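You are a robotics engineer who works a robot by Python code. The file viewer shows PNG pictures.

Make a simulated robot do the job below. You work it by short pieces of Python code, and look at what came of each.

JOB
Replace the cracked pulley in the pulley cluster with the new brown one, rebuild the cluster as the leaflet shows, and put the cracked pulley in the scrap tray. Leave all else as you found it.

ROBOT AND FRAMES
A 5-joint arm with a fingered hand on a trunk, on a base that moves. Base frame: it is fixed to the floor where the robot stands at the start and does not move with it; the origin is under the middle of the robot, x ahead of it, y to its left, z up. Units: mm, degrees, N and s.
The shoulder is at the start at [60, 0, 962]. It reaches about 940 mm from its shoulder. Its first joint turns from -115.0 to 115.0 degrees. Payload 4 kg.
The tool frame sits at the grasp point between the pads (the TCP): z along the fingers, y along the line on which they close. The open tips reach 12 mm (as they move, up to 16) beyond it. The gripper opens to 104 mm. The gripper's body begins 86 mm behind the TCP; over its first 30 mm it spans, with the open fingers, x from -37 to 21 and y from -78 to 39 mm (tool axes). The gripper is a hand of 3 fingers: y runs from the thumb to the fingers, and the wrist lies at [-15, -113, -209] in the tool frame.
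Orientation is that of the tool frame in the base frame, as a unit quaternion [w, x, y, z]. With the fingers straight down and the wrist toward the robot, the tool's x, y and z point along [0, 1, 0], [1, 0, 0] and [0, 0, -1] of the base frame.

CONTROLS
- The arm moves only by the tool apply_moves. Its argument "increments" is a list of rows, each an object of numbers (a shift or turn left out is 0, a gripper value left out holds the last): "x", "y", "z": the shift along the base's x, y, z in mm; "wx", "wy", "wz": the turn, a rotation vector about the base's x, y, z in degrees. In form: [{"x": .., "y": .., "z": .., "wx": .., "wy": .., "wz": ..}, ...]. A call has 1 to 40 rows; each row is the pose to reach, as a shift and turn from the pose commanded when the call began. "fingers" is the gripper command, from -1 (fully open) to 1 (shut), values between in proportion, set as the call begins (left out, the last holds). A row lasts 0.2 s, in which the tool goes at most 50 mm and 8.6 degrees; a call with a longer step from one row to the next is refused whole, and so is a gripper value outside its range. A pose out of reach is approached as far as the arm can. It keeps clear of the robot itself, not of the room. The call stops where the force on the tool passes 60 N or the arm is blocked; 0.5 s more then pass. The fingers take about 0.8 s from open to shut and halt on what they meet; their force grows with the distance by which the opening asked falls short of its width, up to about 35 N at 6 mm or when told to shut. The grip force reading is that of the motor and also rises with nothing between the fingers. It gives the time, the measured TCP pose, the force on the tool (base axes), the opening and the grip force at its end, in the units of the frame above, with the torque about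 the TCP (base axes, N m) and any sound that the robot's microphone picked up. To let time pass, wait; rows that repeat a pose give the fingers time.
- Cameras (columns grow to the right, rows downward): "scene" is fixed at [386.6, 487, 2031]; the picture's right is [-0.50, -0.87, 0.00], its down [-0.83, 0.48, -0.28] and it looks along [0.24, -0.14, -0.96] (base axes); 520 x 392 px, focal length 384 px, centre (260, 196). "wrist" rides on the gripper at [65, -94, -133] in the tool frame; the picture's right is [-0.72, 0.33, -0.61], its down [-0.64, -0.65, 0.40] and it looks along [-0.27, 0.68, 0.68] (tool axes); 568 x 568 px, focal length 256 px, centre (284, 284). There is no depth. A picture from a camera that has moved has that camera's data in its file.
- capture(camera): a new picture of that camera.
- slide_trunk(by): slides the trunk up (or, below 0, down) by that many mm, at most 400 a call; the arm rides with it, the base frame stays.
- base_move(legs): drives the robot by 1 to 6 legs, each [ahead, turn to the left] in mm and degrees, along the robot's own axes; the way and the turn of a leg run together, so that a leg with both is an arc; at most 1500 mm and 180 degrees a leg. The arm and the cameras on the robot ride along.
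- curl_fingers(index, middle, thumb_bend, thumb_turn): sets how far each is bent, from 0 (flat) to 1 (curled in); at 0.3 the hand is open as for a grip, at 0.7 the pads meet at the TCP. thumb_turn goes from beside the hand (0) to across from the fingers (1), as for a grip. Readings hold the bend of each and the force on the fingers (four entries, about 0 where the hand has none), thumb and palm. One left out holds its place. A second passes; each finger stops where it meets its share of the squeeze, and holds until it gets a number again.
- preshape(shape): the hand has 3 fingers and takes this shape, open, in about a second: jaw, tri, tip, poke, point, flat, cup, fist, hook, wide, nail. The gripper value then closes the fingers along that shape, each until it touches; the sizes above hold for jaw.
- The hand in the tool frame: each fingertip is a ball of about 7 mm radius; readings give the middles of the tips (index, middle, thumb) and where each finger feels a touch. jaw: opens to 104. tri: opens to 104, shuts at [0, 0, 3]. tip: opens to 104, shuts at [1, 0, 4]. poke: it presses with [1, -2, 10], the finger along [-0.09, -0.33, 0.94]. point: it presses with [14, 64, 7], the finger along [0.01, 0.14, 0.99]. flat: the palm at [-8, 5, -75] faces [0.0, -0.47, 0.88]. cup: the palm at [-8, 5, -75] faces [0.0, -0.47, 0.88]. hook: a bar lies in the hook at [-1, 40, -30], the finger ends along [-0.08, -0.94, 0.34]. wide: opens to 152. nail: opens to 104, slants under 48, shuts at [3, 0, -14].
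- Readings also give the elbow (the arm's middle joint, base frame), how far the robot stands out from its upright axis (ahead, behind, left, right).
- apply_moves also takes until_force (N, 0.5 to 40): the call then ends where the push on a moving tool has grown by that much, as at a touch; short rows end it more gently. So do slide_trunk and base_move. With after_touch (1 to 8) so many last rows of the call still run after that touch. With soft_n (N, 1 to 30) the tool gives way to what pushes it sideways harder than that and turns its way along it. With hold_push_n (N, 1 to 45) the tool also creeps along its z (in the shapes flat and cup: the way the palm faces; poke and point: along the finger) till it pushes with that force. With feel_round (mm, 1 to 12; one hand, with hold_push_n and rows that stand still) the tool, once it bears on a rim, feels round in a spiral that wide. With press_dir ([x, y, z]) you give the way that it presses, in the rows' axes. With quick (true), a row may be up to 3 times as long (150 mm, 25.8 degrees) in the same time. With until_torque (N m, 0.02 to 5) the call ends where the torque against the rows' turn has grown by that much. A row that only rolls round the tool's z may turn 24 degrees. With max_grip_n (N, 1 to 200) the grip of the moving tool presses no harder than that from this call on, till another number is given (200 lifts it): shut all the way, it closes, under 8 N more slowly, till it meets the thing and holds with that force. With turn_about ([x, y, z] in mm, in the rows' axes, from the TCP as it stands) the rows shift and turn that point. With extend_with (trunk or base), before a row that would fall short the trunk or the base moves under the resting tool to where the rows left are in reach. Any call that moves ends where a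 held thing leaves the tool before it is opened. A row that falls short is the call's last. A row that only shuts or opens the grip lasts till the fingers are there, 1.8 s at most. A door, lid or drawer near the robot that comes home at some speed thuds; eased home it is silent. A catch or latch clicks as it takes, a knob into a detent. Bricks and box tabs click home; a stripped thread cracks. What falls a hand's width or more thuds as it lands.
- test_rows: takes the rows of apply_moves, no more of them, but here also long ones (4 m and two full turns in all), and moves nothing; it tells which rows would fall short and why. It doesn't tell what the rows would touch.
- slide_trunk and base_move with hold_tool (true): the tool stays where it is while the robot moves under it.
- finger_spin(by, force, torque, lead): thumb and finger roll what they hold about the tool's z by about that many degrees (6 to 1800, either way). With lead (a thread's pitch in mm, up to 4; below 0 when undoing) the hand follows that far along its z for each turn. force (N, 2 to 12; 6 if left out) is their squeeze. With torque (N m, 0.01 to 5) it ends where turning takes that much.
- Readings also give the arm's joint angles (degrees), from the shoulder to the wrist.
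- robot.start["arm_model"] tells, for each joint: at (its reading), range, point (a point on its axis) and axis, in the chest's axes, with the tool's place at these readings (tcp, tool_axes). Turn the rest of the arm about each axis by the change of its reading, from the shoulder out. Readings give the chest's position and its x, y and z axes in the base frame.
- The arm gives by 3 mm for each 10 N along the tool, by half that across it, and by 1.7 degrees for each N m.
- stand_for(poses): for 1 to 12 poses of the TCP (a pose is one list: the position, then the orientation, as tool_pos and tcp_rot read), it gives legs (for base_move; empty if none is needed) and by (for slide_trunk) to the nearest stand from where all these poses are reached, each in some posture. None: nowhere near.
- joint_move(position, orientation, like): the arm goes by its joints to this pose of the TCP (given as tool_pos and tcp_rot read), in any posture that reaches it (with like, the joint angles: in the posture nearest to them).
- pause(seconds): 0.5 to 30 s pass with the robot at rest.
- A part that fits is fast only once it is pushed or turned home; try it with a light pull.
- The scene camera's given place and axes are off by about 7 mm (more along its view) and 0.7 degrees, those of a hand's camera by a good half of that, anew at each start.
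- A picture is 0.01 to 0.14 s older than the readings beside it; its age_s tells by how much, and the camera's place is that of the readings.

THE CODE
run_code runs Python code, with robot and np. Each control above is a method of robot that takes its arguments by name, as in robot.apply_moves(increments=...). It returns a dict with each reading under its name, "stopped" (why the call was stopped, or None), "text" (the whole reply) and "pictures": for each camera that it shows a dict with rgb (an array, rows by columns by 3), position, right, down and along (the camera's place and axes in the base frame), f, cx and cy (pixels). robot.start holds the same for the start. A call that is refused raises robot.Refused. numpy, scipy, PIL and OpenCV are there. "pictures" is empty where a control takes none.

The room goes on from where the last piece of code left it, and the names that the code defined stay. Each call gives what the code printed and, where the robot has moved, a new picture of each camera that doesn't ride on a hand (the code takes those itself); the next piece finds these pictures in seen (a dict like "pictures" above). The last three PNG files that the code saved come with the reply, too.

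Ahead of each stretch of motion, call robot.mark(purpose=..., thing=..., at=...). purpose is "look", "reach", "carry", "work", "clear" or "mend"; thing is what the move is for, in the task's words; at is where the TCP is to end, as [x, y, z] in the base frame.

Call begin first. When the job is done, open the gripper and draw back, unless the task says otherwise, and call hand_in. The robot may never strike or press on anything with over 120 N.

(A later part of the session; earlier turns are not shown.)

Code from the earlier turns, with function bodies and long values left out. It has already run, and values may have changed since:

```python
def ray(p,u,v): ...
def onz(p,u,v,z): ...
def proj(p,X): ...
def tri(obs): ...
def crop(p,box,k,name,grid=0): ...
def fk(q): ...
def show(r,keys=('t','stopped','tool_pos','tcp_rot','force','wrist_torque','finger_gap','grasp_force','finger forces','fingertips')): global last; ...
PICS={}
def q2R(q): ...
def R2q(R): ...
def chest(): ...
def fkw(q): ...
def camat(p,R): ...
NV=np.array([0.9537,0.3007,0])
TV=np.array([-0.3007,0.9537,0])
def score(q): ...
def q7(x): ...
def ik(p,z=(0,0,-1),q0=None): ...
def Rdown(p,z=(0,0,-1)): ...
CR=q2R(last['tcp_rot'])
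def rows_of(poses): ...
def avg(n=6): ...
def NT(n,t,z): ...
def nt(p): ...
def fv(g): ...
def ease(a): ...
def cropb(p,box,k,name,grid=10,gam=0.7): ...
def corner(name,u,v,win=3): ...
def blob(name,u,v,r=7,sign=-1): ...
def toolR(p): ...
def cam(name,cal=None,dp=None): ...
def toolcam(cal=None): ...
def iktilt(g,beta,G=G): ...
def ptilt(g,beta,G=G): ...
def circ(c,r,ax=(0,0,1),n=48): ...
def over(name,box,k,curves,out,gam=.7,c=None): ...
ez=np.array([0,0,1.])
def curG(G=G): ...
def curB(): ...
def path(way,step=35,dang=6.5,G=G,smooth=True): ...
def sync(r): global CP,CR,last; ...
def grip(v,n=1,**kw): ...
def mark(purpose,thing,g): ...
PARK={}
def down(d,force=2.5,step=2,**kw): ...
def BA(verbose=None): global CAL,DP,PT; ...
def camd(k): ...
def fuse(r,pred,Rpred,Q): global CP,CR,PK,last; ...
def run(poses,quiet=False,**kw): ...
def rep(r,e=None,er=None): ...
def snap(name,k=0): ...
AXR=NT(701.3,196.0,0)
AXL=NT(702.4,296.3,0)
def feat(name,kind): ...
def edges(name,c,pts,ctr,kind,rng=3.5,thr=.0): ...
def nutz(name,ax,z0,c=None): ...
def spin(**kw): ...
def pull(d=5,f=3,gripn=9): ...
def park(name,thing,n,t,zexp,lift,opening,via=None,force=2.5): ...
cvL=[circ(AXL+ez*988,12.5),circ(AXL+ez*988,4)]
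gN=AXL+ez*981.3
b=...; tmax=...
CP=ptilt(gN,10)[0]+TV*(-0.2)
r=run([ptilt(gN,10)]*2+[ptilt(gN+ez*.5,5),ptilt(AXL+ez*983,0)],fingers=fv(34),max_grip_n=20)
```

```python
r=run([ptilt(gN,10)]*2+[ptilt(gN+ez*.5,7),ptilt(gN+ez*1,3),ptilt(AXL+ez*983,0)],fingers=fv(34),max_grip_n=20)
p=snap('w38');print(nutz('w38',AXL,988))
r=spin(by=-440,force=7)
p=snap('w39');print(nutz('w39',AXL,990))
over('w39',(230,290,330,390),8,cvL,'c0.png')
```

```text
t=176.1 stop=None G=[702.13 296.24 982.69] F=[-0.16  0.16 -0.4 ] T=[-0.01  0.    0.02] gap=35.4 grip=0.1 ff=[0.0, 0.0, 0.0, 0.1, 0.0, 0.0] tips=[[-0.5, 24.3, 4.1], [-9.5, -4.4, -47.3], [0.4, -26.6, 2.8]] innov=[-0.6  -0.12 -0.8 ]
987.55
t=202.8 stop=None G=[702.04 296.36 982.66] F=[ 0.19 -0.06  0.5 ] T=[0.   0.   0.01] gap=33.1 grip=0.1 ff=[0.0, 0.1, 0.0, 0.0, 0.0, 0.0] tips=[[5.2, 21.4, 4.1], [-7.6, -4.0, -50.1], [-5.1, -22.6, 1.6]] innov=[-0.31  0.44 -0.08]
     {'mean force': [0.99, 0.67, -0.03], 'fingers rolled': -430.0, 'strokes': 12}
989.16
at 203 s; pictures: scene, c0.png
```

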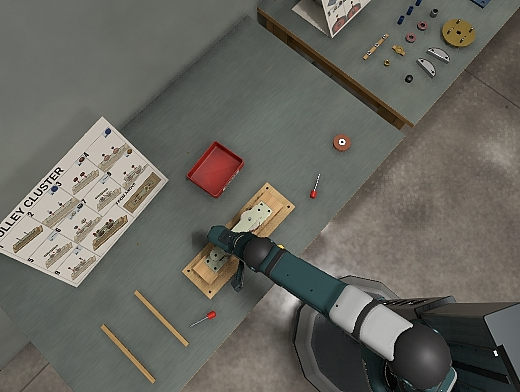

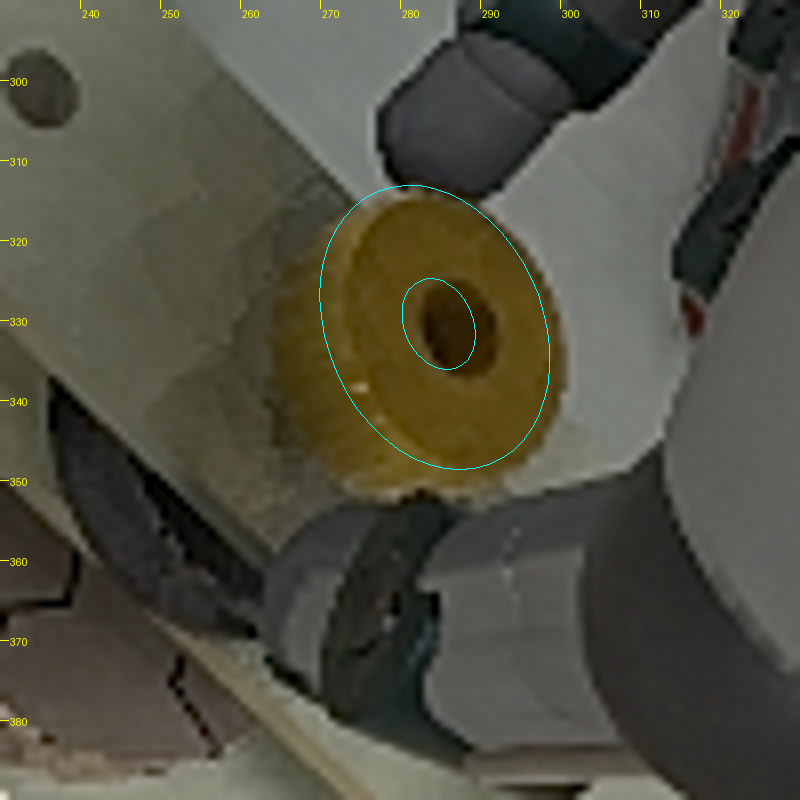

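```python
r=run([ptilt(AXL+ez*985.5,0)],quiet=True)
p=snap('w40');print(nutz('w40',AXL,990))
r=spin(by=-430,force=7)
p=snap('w41');print(nutz('w41',AXL,992))
r=pull()
p=snap('w42');print(nutz('w42',AXL,993))
over('w42',(230,290,330,390),8,cvL,'c0.png')
```

```text
989.85
t=230.2 stop=None G=[702.43 296.97 985.86] F=[ 0.23 -0.6   0.9 ] T=[-0.01 -0.01 -0.03] gap=31.6 grip=0.1 ff=[0.0, 0.0, 0.0, 0.0, 0.0, 0.0] tips=[[1.9, 22.1, 3.8], [-8.9, -2.2, -51.1], [-1.9, -22.9, 3.3]] innov=[0.19 0.95 0.43]
     {'mean force': [0.47, 0.06, 0.01], 'fingers rolled': -423.0, 'strokes': 12}
991.87
t=232.9 stop=stopped in row 4: the force on the tool changed by as much as was aske G=[702.54 297.21 985.4 ] F=[ 0.29 -0.41 -0.1 ] T=[ 0.02 -0.02  0.03] gap=20.0 grip=9.3 ff=[7.3, 0.0, 0.0, 0.0, 6.9, 0.0] tips=[[0.6, 16.5, 3.5], [-8.6, -1.4, -57.9], [-0.2, -19.0, 3.7]] innov=[ 1.11  0.28 -5.1 ]
     {'touch': [[0.8, 12.0, 4.2], None, [-0.9, -12.2, 2.8]]}
990.65
at 233 s; pictures: scene, c0.png
```

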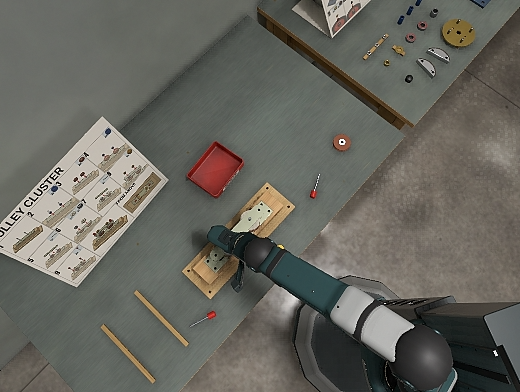

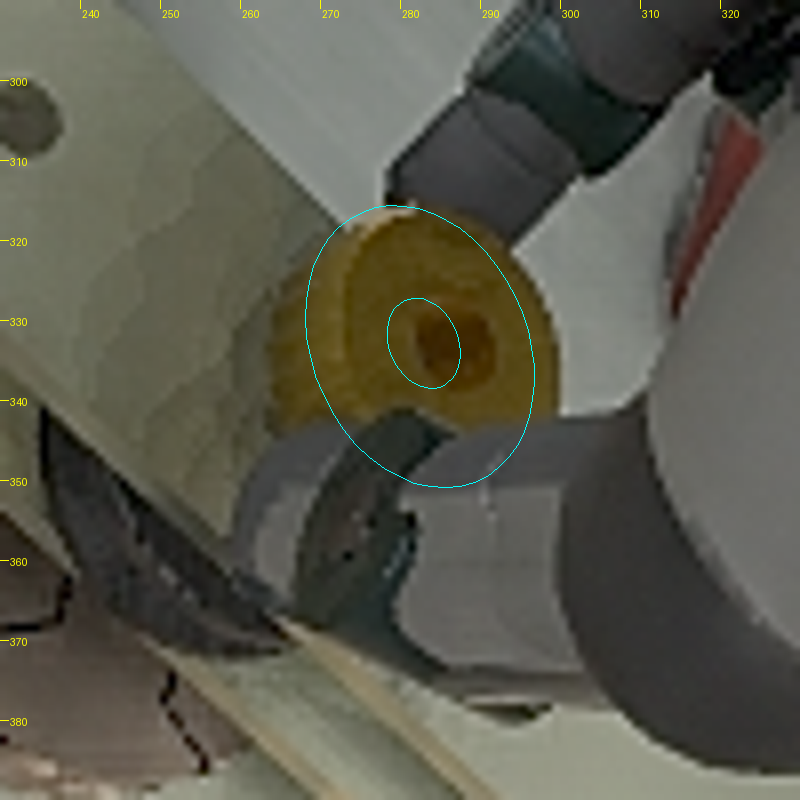

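```python
r=spin(by=-210,force=7)
p=snap('w43');print(nutz('w43',AXL,992))
r=pull()
p=snap('w44');print(nutz('w44',AXL,994))
over('w44',(230,290,330,390),8,cvL,'c0.png')
```

```text
t=245.6 stop=None G=[702.65 297.21 985.6 ] F=[0.47 0.48 0.8 ] T=[-0.03 -0.01 -0.01] gap=30.7 grip=0.0 ff=[0.0, 0.1, 0.0, 0.0, 0.0, 0.0] tips=[[3.2, 20.4, 4.3], [-8.4, -3.2, -50.9], [-1.9, -23.0, 3.0]] innov=[0.62 0.01 0.4 ]
     {'fingers rolled': -208.0, 'strokes': 6}
991.61
t=248.0 stop=None G=[702.73 297.4  990.76] F=[-0.37 -0.83 -0.6 ] T=[ 0.03  0.   -0.01] gap=23.3 grip=6.5 ff=[5.0, 0.1, 0.0, 0.0, 5.1, 0.0] tips=[[0.9, 17.6, 3.1], [-9.3, -1.6, -58.6], [-0.4, -18.4, 3.2]] innov=[-0.03  0.83  0.46]
     {'touch': [[-0.1, 11.7, 4.5], None, [-1.9, -13.5, 2.4]]}
996.51
at 248 s; pictures: scene, c0.png
```

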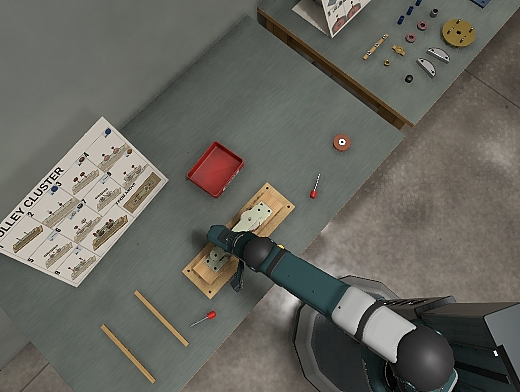

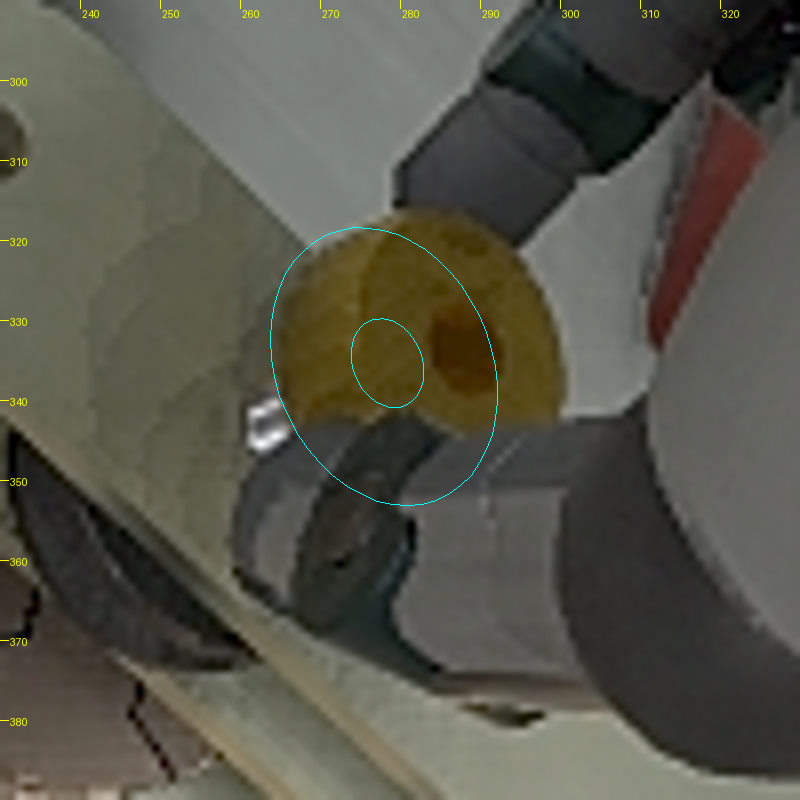

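```python
park('nutL','left nut',588,320,870.5,1030,40)
cropb(PICS['nutL_set'],(230,290,330,390),8,'c0.png');cropb(PICS['nutL_open'],(230,290,330,390),8,'c1.png')
```

```text
t=250.4 stop=None G=[587.99 320.82 877.21] F=[-0.44 -0.39  0.  ] T=[0.   0.   0.03] gap=23.3 grip=6.9 ff=[5.4, 0.1, 0.1, 0.0, 5.1, 0.0] tips=[[1.0, 16.8, 3.9], [-9.3, -1.6, -58.6], [0.0, -17.6, 2.8]] innov=[0.09 3.93 2.6 ]
     {'touch': [[-0.4, 12.0, 2.8], None, [-1.1, -12.7, 3.4]]}
t=252.1 stop=stopped in row 6: the force on the tool changed by as much as was aske G=[587.9  320.88 869.1 ] F=[-0.11  0.66  2.5 ] T=[ 0.01 -0.03 -0.03] gap=22.3 grip=7.4 ff=[6.5, 0.0, 0.1, 0.0, 6.1, 0.0] tips=[[-0.6, 16.7, 4.0], [-9.3, -1.6, -58.6], [0.9, -18.5, 3.8]] innov=[-0.48  0.35  5.89]
     {'touch': [[-1.2, 11.5, 4.3], None, [-0.8, -12.2, 1.7]]}
t=253.4 stop=None G=[587.81 320.9  868.85] F=[-0.13 -0.07  0.2 ] T=[-0.04 -0.03 -0.02] gap=40.3 grip=0.3 ff=[0.0, 0.1, 0.1, 0.0, 0.0, 0.0] tips=[[0.1, 27.5, 3.7], [-9.3, -4.4, -48.2], [-0.5, -28.2, 3.0]] innov=[-0.45  0.09 -0.5 ]
     {'mean force': [0.03, 0.34, 0.88]}
at 253 s; pictures: scene, c0.png, c1.png
```

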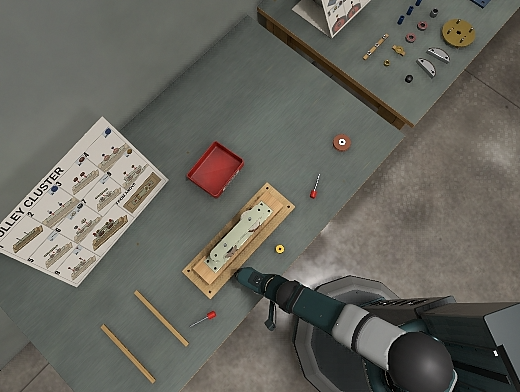

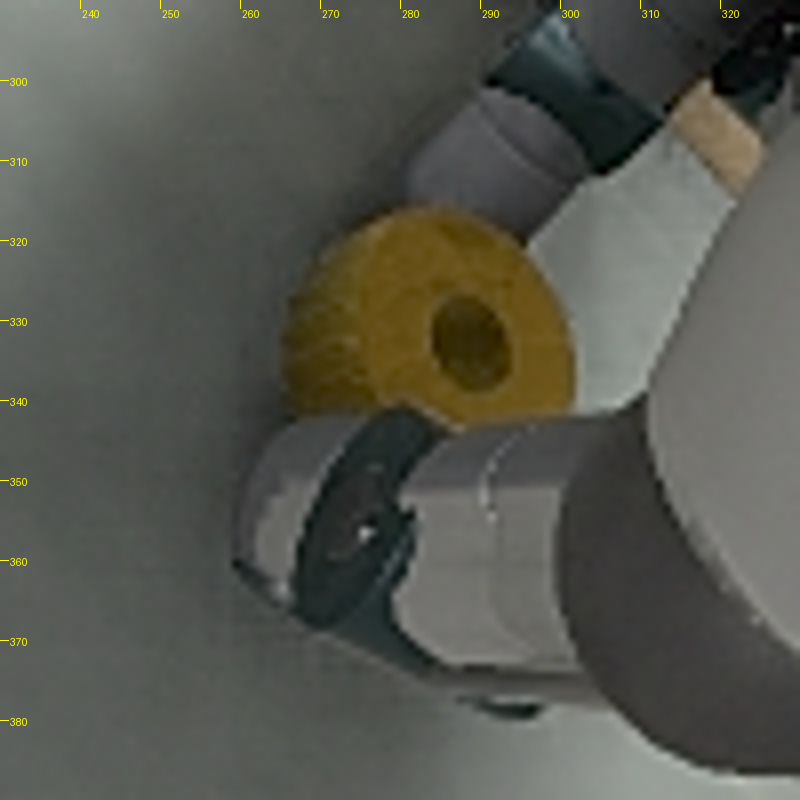

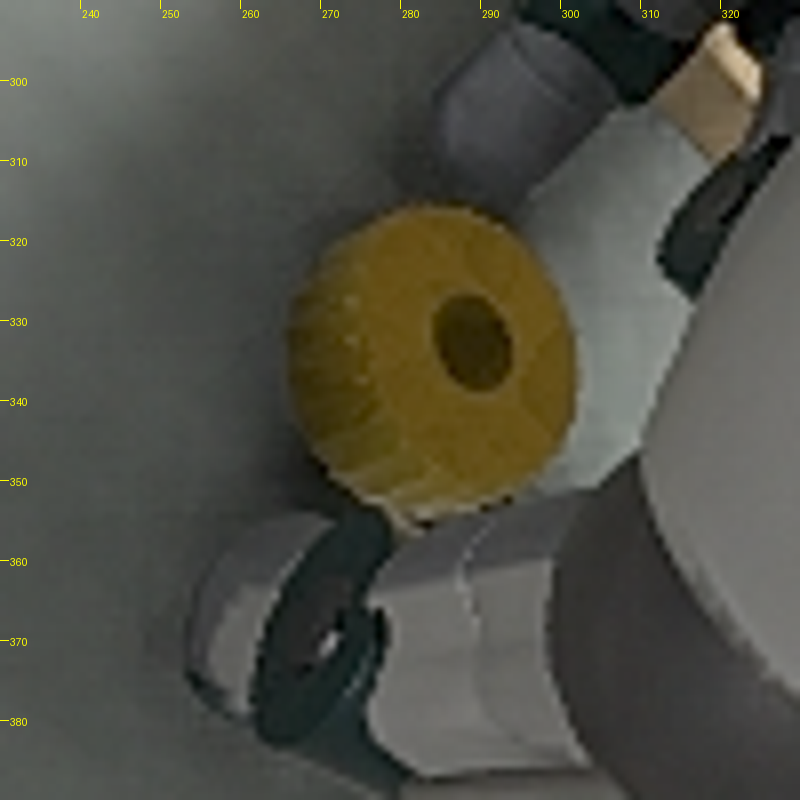

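```python
MID=(AXL+AXR)/2
mark('reach','top plate',MID+ez*968.5)
r=run(path([(NT(590,318,935),0),(NT(640,280,1015),0),(MID+ez*1012,0)],step=42),fingers=fv(60))
r=robot.preshape(shape='jaw');e=fuse(r,CP.copy(),CR.copy(),np.eye(3)*.01);rep(r,e)
p=snap('w45',2)
cropb(PICS['w9'],(100,195,240,375),7,'c0.png');cropb(PICS['w1'],(20,230,245,395),6,'c1.png')
```

```text
t=255.6 stop=None G=[ 701.59  246.12 1012.82] F=[-0.19  0.06 -0.3 ] T=[0.04 0.03 0.02] gap=58.1 grip=0.1 ff=[0.0, 0.0, 0.0, 0.0, 0.0, 0.0] tips=[[0.3, 37.0, 3.9], [-9.7, -4.0, -46.6], [-0.1, -38.3, 3.0]] innov=[-0.98 -0.07  2.1 ]
t=256.5 stop=None G=[ 701.46  246.06 1013.13] F=[-0.53 -0.36 -0.5 ] T=[-0.01 -0.03  0.04] gap=94.9 grip=0.0 ff=[0.0, 0.0, 0.1, 0.0, 0.1, 0.0] tips=[[6.0, 59.5, 2.6], [-10.5, 54.2, 4.8], [-0.1, -59.0, 2.0]] innov=[-0.61 -0.3   1.08]
at 257 s; pictures: scene, w45.png, c0.png, c1.png
```

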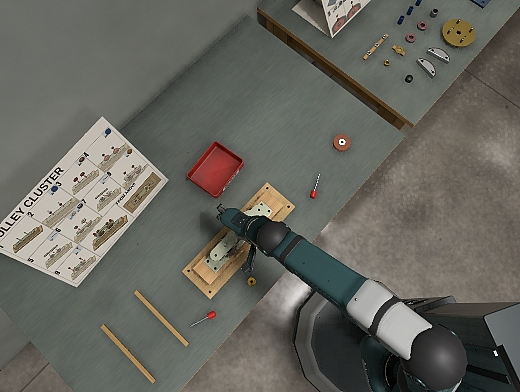

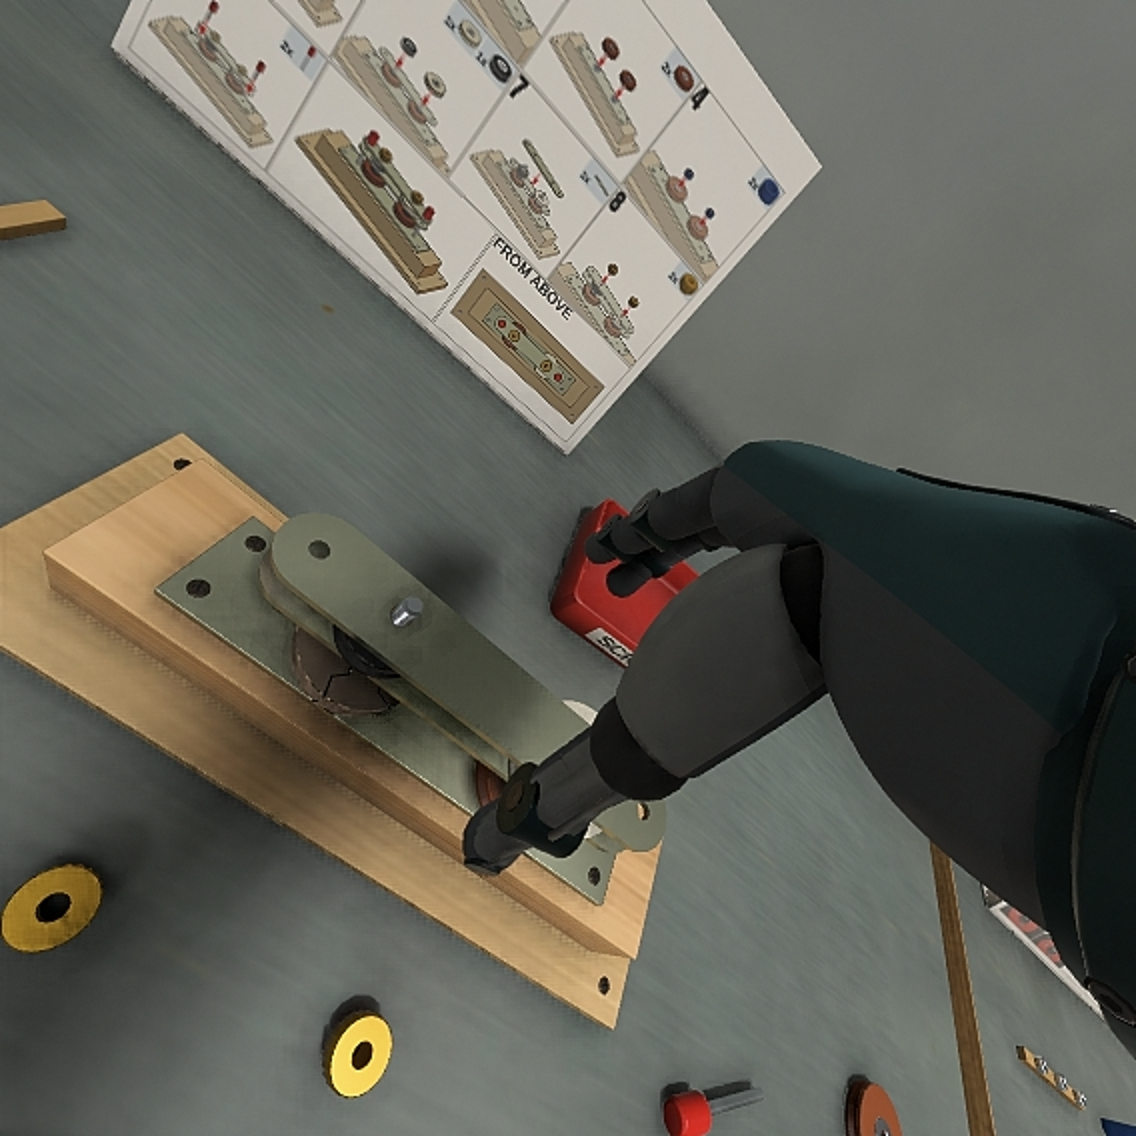

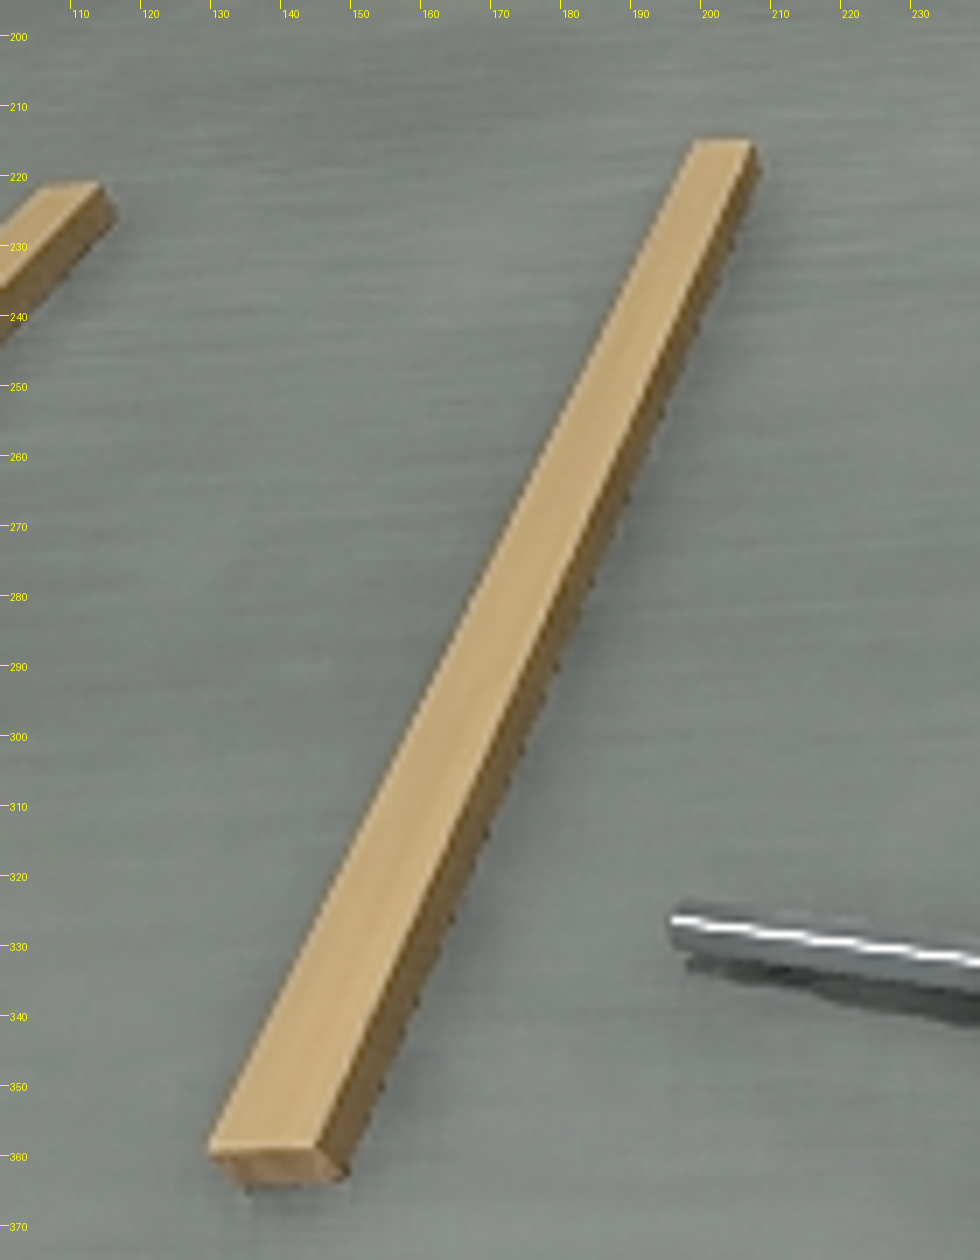

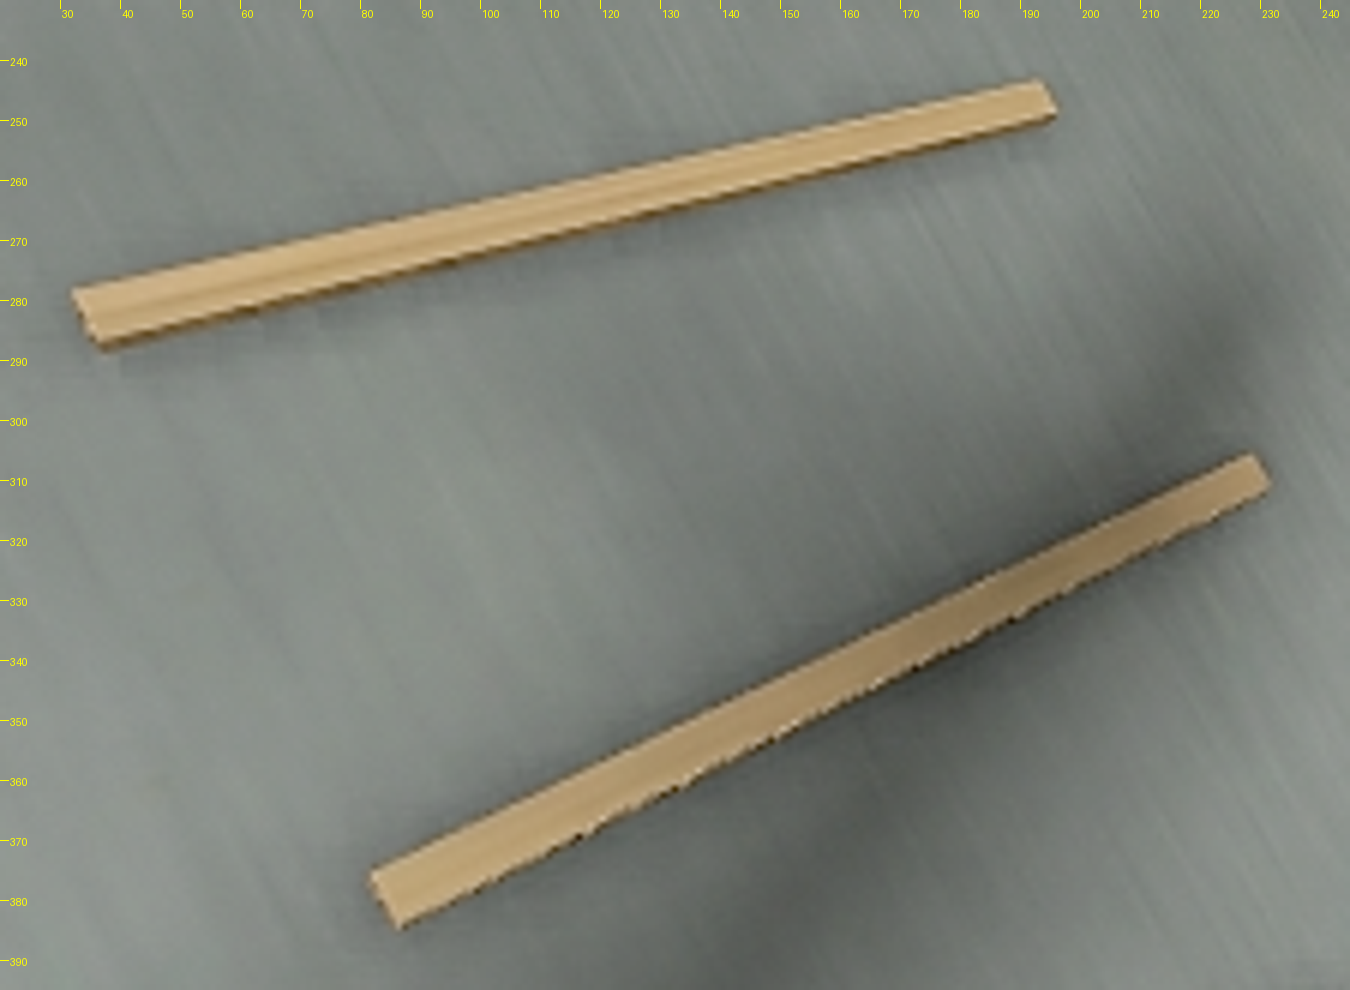

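```python
for n,a,b in[('s1 near L',(129.6,359),(81.5,375.5)),('s1 near R',(145,358.6),(86.3,384.5)),('s1 far L',(199.3,215),(228.7,305.3)),('s1 far R',(207.5,214.8),(231.8,310.8)),('s2 far L',(106,221.5),(193.2,243)),('s2 far R',(114.3,221),(196.3,248.7))]:
    X,e=tri([(camd('w9'),*a),(camd('w1'),*b)]);print(n,nt(X),e)
for uv in[(32,278),(36.3,287)]: print(nt(onz(camd('w1'),*uv,869)))
def plate(c,ang,w=16.5,L=88):
    a=np.radians(ang);t=TV*np.cos(a)-NV*np.sin(a);n=NV*np.cos(a)+TV*np.sin(a)
    o=[c+t*L+w*(n*np.cos(u)+t*np.sin(u)) for u in np.linspace(0,np.pi,15)]+[c-t*L-w*(n*np.cos(u)+t*np.sin(u)) for u in np.linspace(0,np.pi,15)]
    return [o+[o[0]],circ(c+t*88,3.3),circ(c-t*88,3.3),circ(c+t*50,4.3),circ(c-t*50,4.3)]
ANG=-np.degrees(np.arctan2(nt(AXL)[0]-nt(AXR)[0],100));print(ANG)
over('w45',(120,245,345,440),6,plate(MID+ez*971,ANG)+[circ(AXL+ez*984,4)],'c0.png')
print(nt(Rdown(MID+ez*972)[:,1]))
```

```text
s1 near L [604.8  576.41 869.73] [0.21, 0.21]
s1 near R [604.66 564.82 869.6 ] [0.02, 0.02]
s1 far L [824.07 574.71 869.9 ] [0.31, 0.31]
s1 far R [824.31 563.62 869.24] [0.23, 0.23]
s2 far L [825.32 704.96 869.72] [0.26, 0.26]
s2 far R [824.82 692.91 869.84] [0.19, 0.19]
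[606.34 707.21 869.  ]
[605.97 694.9  869.  ]
-0.6302055833100247
[ 1.    0.01 -0.  ]
at 257 s; pictures: c0.png
```

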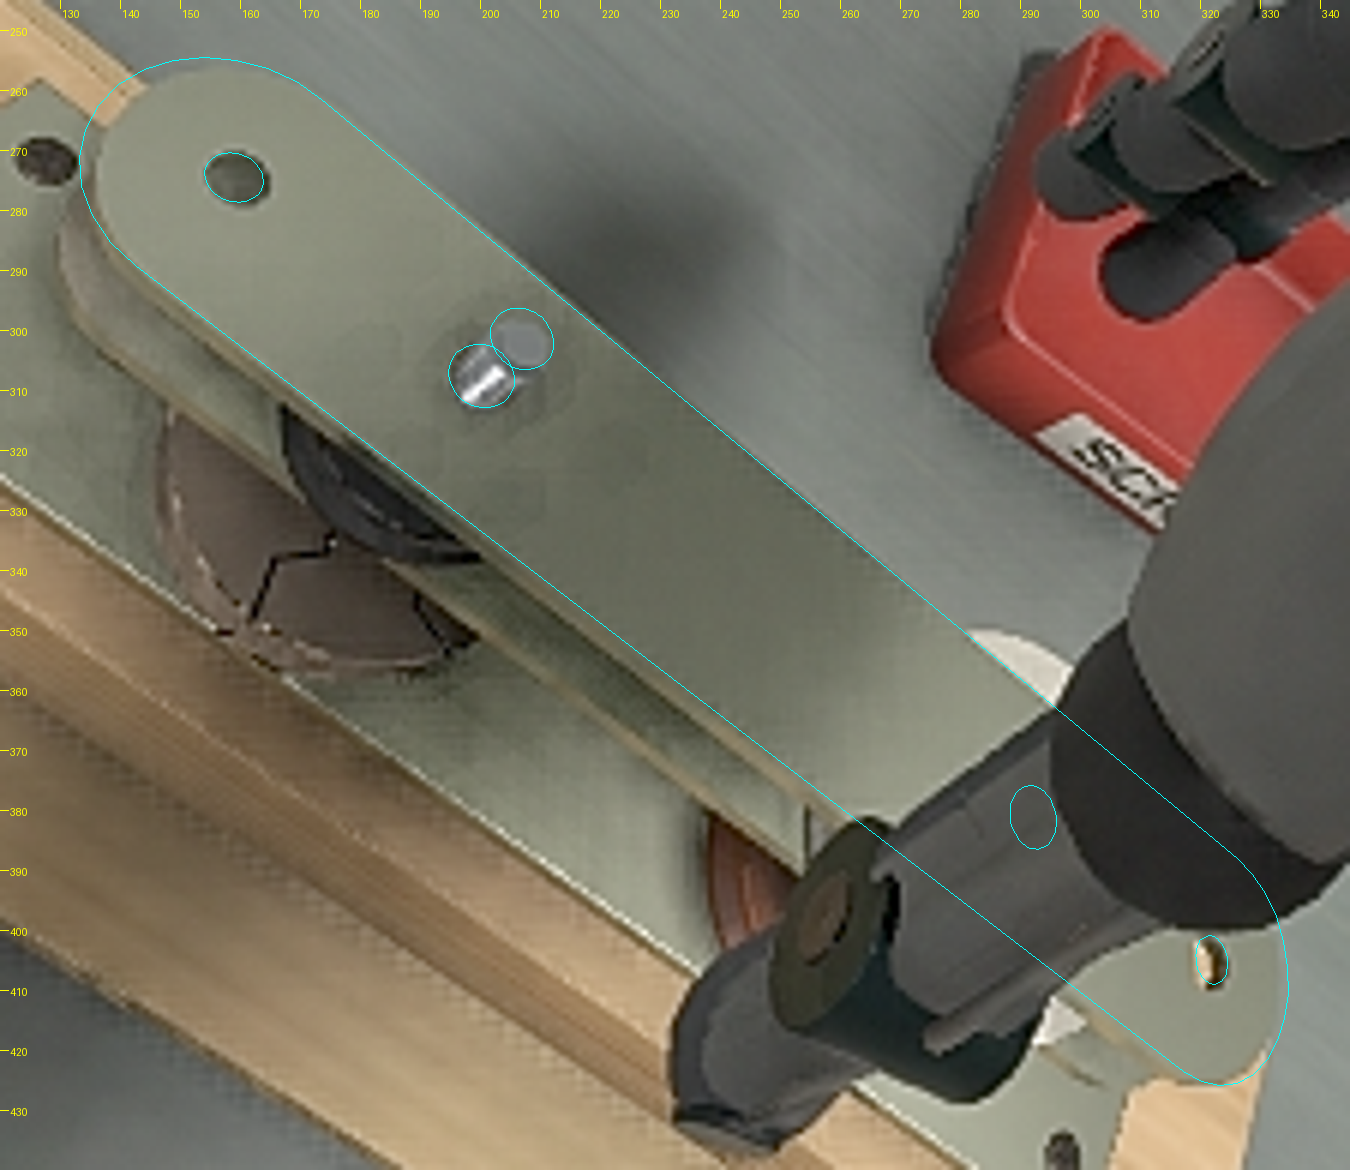

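```python
gP=MID+ez*968.6
r=run(path([(MID+ez*990,-1),(gP,-1)],step=20),fingers=fv(52))
p=snap('w46')
r=grip(1,max_grip_n=16,n=6)
p=snap('w47')
over('w46',(120,245,345,440),5,plate(MID+ez*971,ANG,15),'c0.png');over('w47',(120,245,345,440),5,plate(MID+ez*971,ANG,15),'c1.png')
```

```text
t=259.8 stop=None G=[701.79 246.59 968.62] F=[-0.27 -0.86 -0.1 ] T=[ 0.    0.   -0.03] gap=52.5 grip=0.1 ff=[0.0, 0.0, 0.0, 0.1, 0.0, 0.1] tips=[[5.8, 33.1, 4.4], [-10.9, 34.2, 4.3], [0.6, -32.2, 2.4]] innov=[-0.22  2.4   0.1 ]
t=262.1 stop=None G=[701.81 246.93 968.64] F=[0.79 0.17 0.3 ] T=[0.02 0.   0.  ] gap=29.0 grip=15.4 ff=[10.2, 4.8, 0.0, 0.0, 14.1, 0.0] tips=[[6.8, 20.2, 4.1], [-11.4, 20.6, 4.7], [-0.5, -22.7, 2.6]] innov=[0.13 1.96 0.08]
     {'mean force': [0.7, 0.1, 0.08], 'touch': [[5.9, 15.8, 4.3], [-10.9, 15.3, 3.9], [-0.4, -17.2, 2.3]]}
at 262 s; pictures: scene, c0.png, c1.png
```

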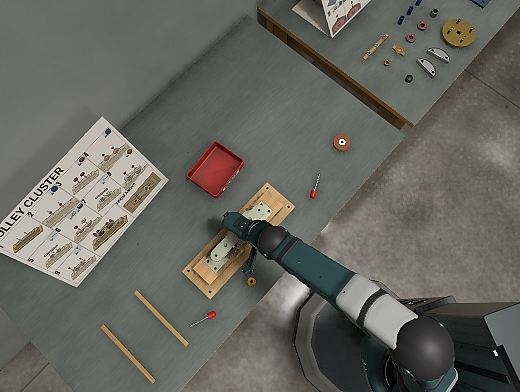

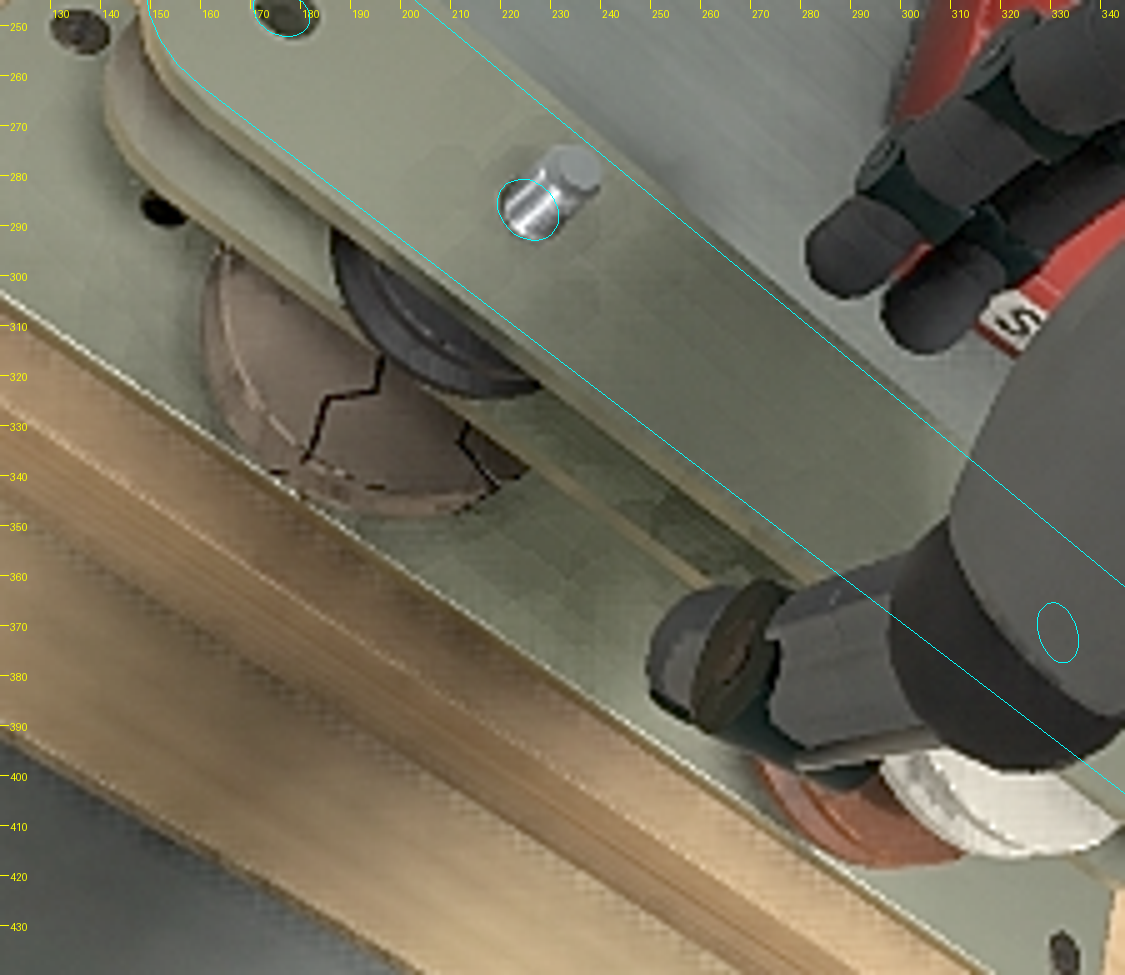

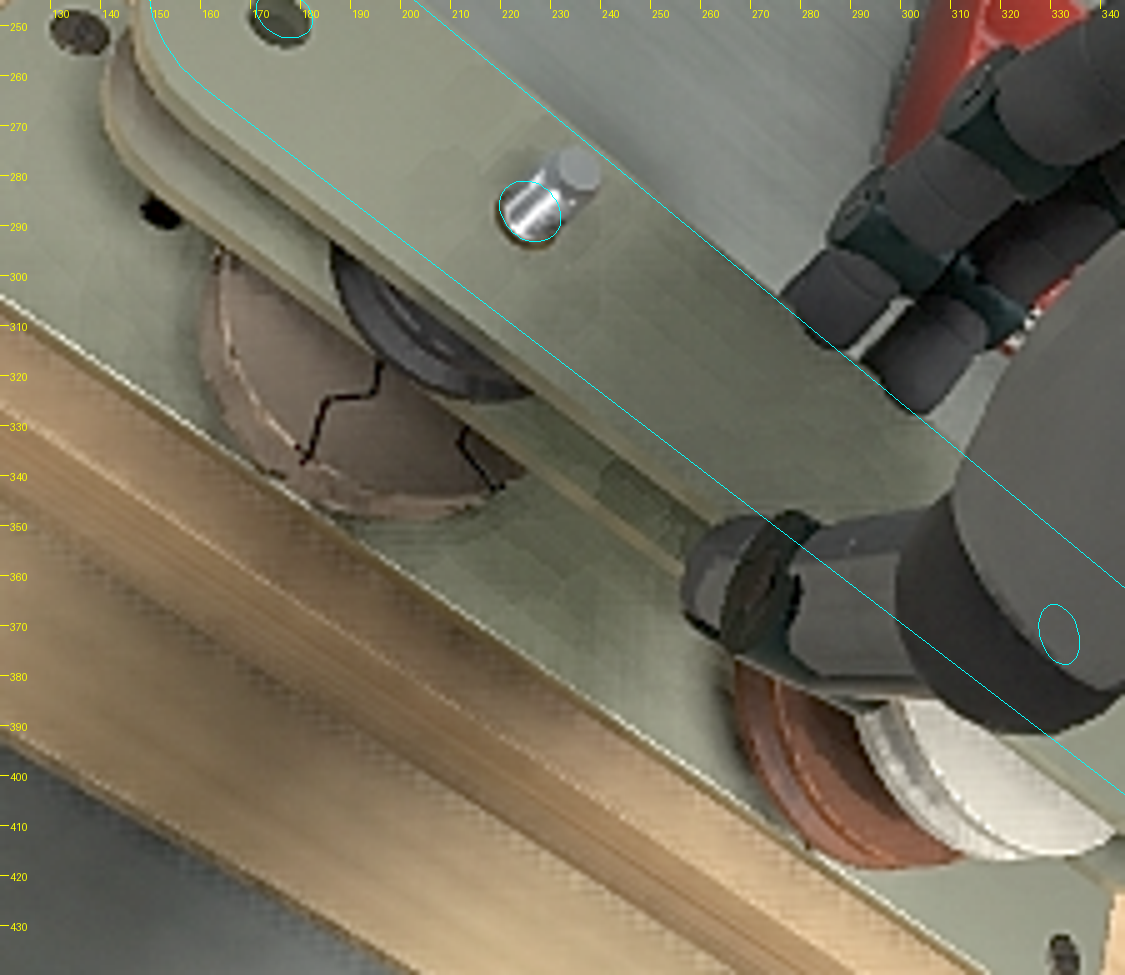

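```python
PK=np.eye(3)*.3
mark('carry','top plate',NT(755,635,872))
P0=CP.copy();R0=CR.copy()
r=run([(P0+ez*d,R0) for d in(2,5,9,14,20,27,32)],until_force=10)
p=snap('w48')
over('w48',(120,205,345,440),5,plate(curG()+ez*2.4,ANG,16),'c0.png')
```

```text
t=264.1 stop=None G=[ 701.77  246.67 1000.74] F=[-0.92  0.4  -1.4 ] T=[ 0.03 -0.02 -0.02] gap=27.7 grip=15.7 ff=[9.6, 4.8, 0.1, 0.0, 14.4, 0.0] tips=[[6.8, 20.2, 4.1], [-11.4, 20.6, 4.7], [-0.9, -22.6, 3.3]] innov=[-0.16 -0.92  0.36]
     {'touch': [[5.4, 15.4, 4.4], [-10.9, 16.0, 4.3], [-1.5, -17.8, 2.6]]}
at 264 s; pictures: scene, c0.png
```

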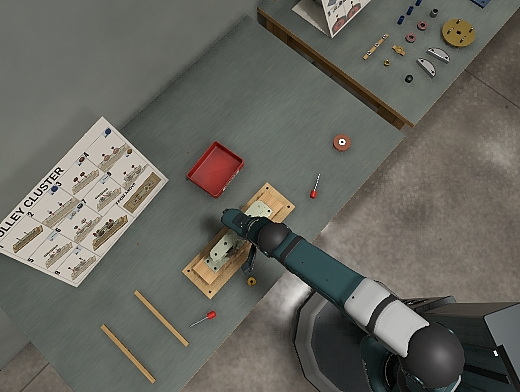

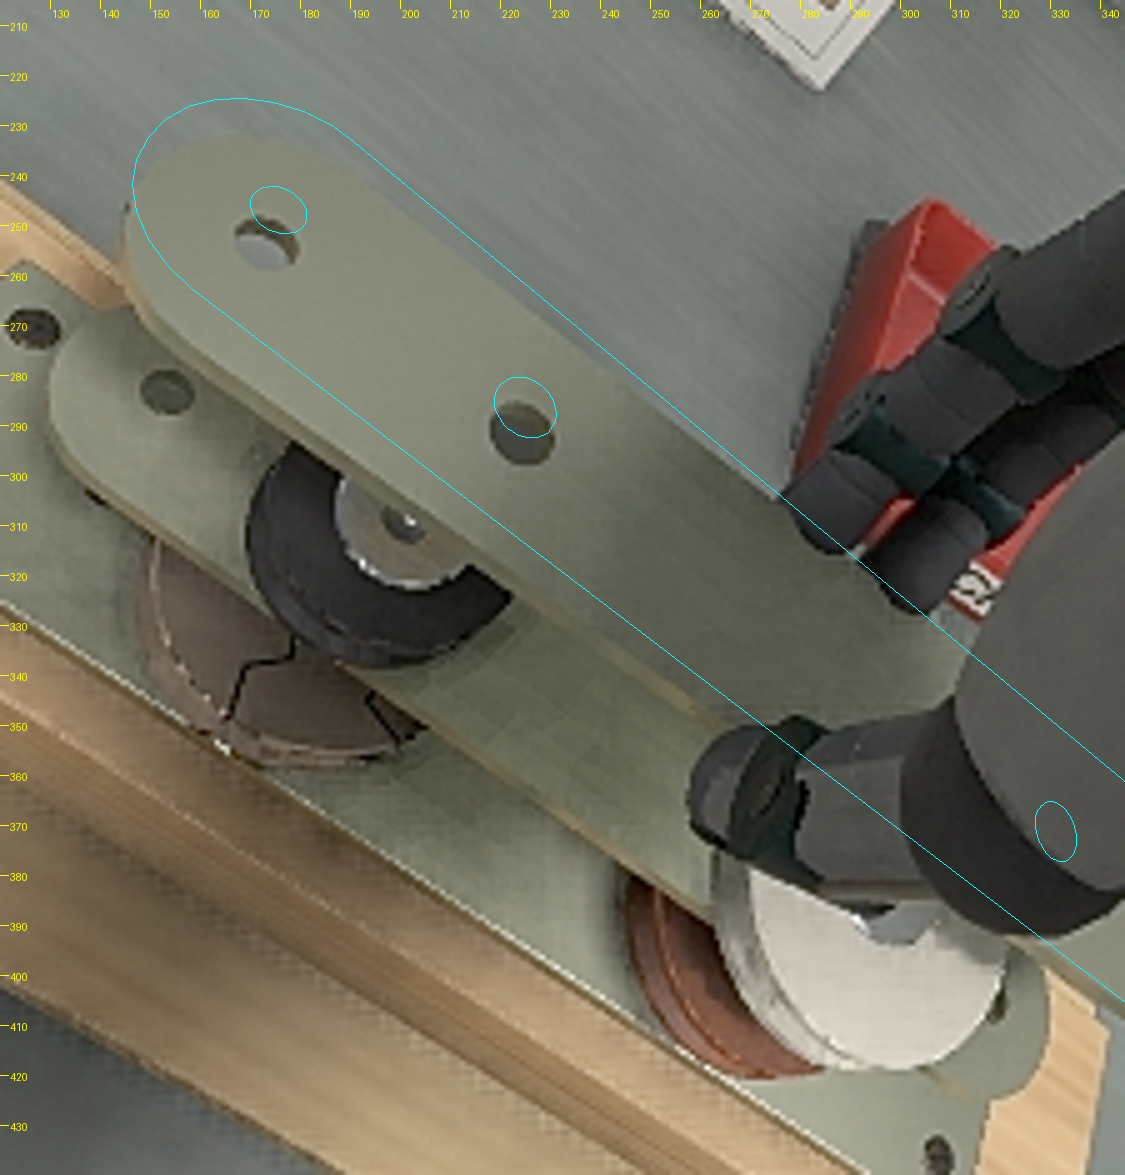

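```python
poses=path([(NT(705,300,1012),-1),(NT(725,470,1005),0),(NT(755,635,930),0),(NT(755,635,881),0)],step=40)
print(len(poses),robot.test_rows(increments=rows_of(poses))['text'])
r=run(poses)
p=snap('top_air',2)
```

```text
16 every row is in reach
fingertips at the last pose, as now bent (base frame): [[538.0, 851.0, 881.0], [552.0, 841.0, 881.0], [516.0, 813.0, 882.0]]
t=267.8 stop=None G=[754.17 634.81 880.25] F=[ 0.22  0.35 -0.2 ] T=[ 0.   -0.03 -0.02] gap=27.8 grip=16.3 ff=[10.3, 4.7, 0.0, 0.0, 14.9, 0.0] tips=[[6.8, 20.2, 4.1], [-11.4, 20.6, 4.7], [-0.3, -23.1, 3.3]] innov=[-1.82 -0.38 -1.7 ]
     {'touch': [[5.4, 16.8, 4.2], [-11.4, 16.4, 3.3], [-0.7, -17.3, 3.2]]}
at 268 s; pictures: scene, top_air.png
```

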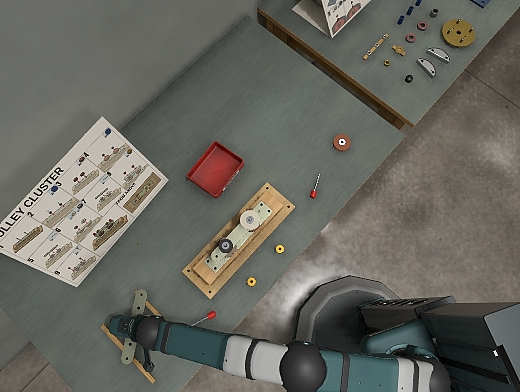

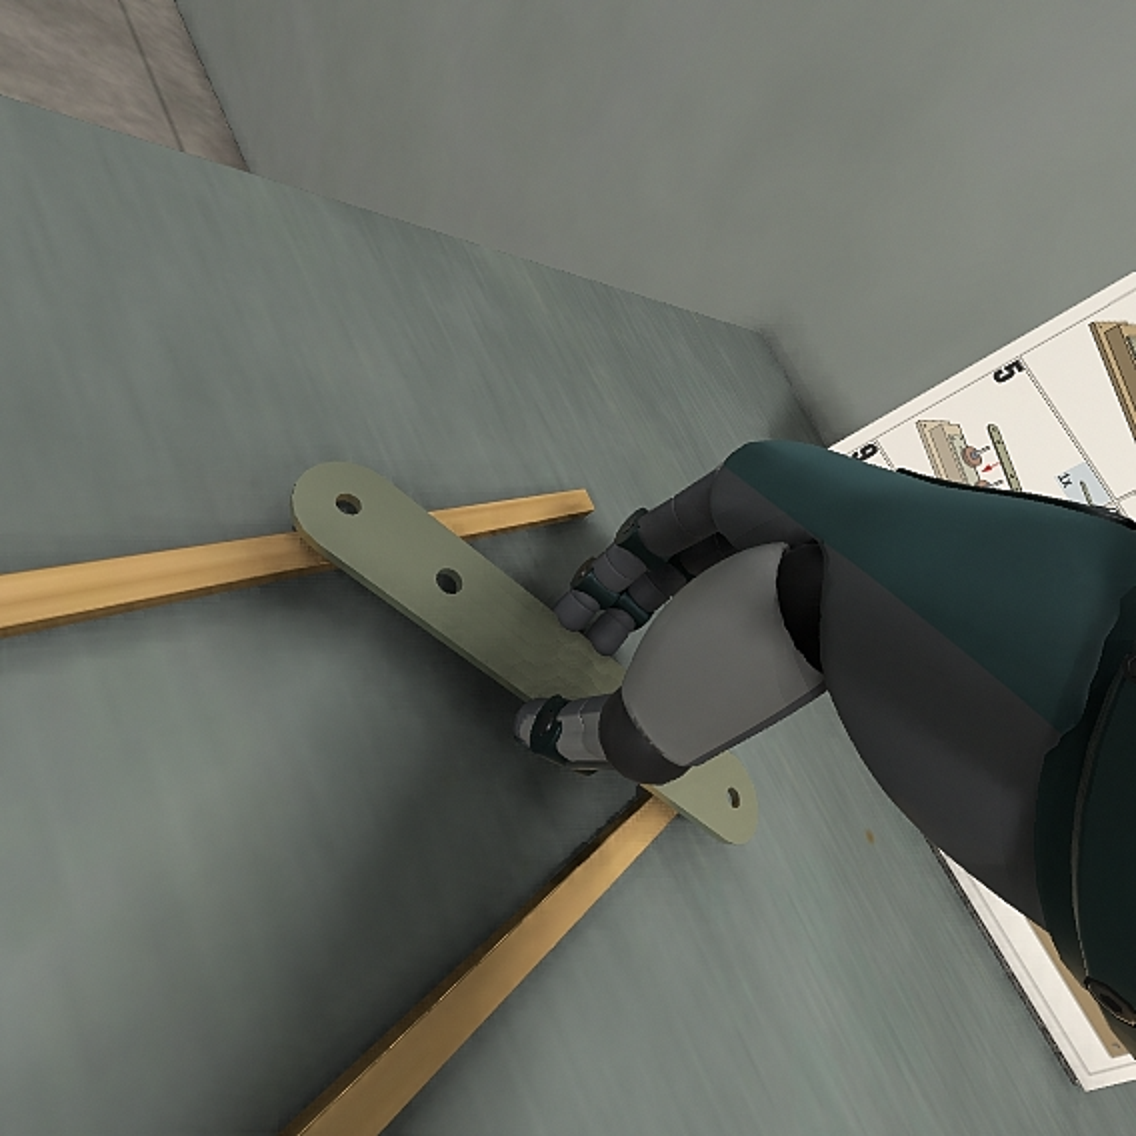

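```python
r=down(14,3,step=2)
snap('top_set')
if r['stopped']:
    mark('clear','top plate',curG())
    grip(fv(50));snap('top_open');PARK['top']=curG()
cropb(PICS['top_open'],(120,205,400,440),4,'c0.png')
cv=[circ(AXL+ez*967,20),circ(AXL+ez*967,10),circ(AXL+ez*954,20),circ(AXR+ez*967,27),circ(AXR+ez*954,27),circ(AXL+ez*939,27),circ(AXL+ez*926,27)]
over('w48',(130,280,345,440),6,cv,'c1.png')
over('w9',(420,130,568,230),8,cv+[circ(AXL+ez*939,10),circ(AXL+ez*949,10)],'c2.png',c=camd('w9'))
```

```text
t=269.9 stop=stopped in row 7: the force on the tool changed by as much as was aske G=[754.29 634.37 870.3 ] F=[ 0.61 -0.72  0.8 ] T=[0.   0.   0.03] gap=28.1 grip=16.3 ff=[11.5, 4.2, 0.0, 0.0, 16.1, 0.0] tips=[[6.4, 19.3, 3.6], [-11.0, 19.9, 2.6], [0.7, -24.5, 3.2]] innov=[ 0.39 -1.39  4.05]
     {'touch': [[6.0, 14.6, 3.8], [-10.6, 14.9, 2.5], [0.7, -18.7, 3.5]]}
t=271.1 stop=None G=[754.37 634.1  870.15] F=[ 0.19 -0.06  0.1 ] T=[0.   0.01 0.02] gap=48.4 grip=0.1 ff=[0.1, 0.0, 0.0, 0.1, 0.0, 0.0] tips=[[6.2, 32.2, 3.8], [-11.4, 31.2, 4.4], [0.5, -33.6, 2.2]] innov=[ 0.33 -1.07 -0.3 ]
     {'mean force': [-0.17, 0.22, 0.52]}
at 271 s; pictures: scene, c0.png, c1.png, c2.png
```

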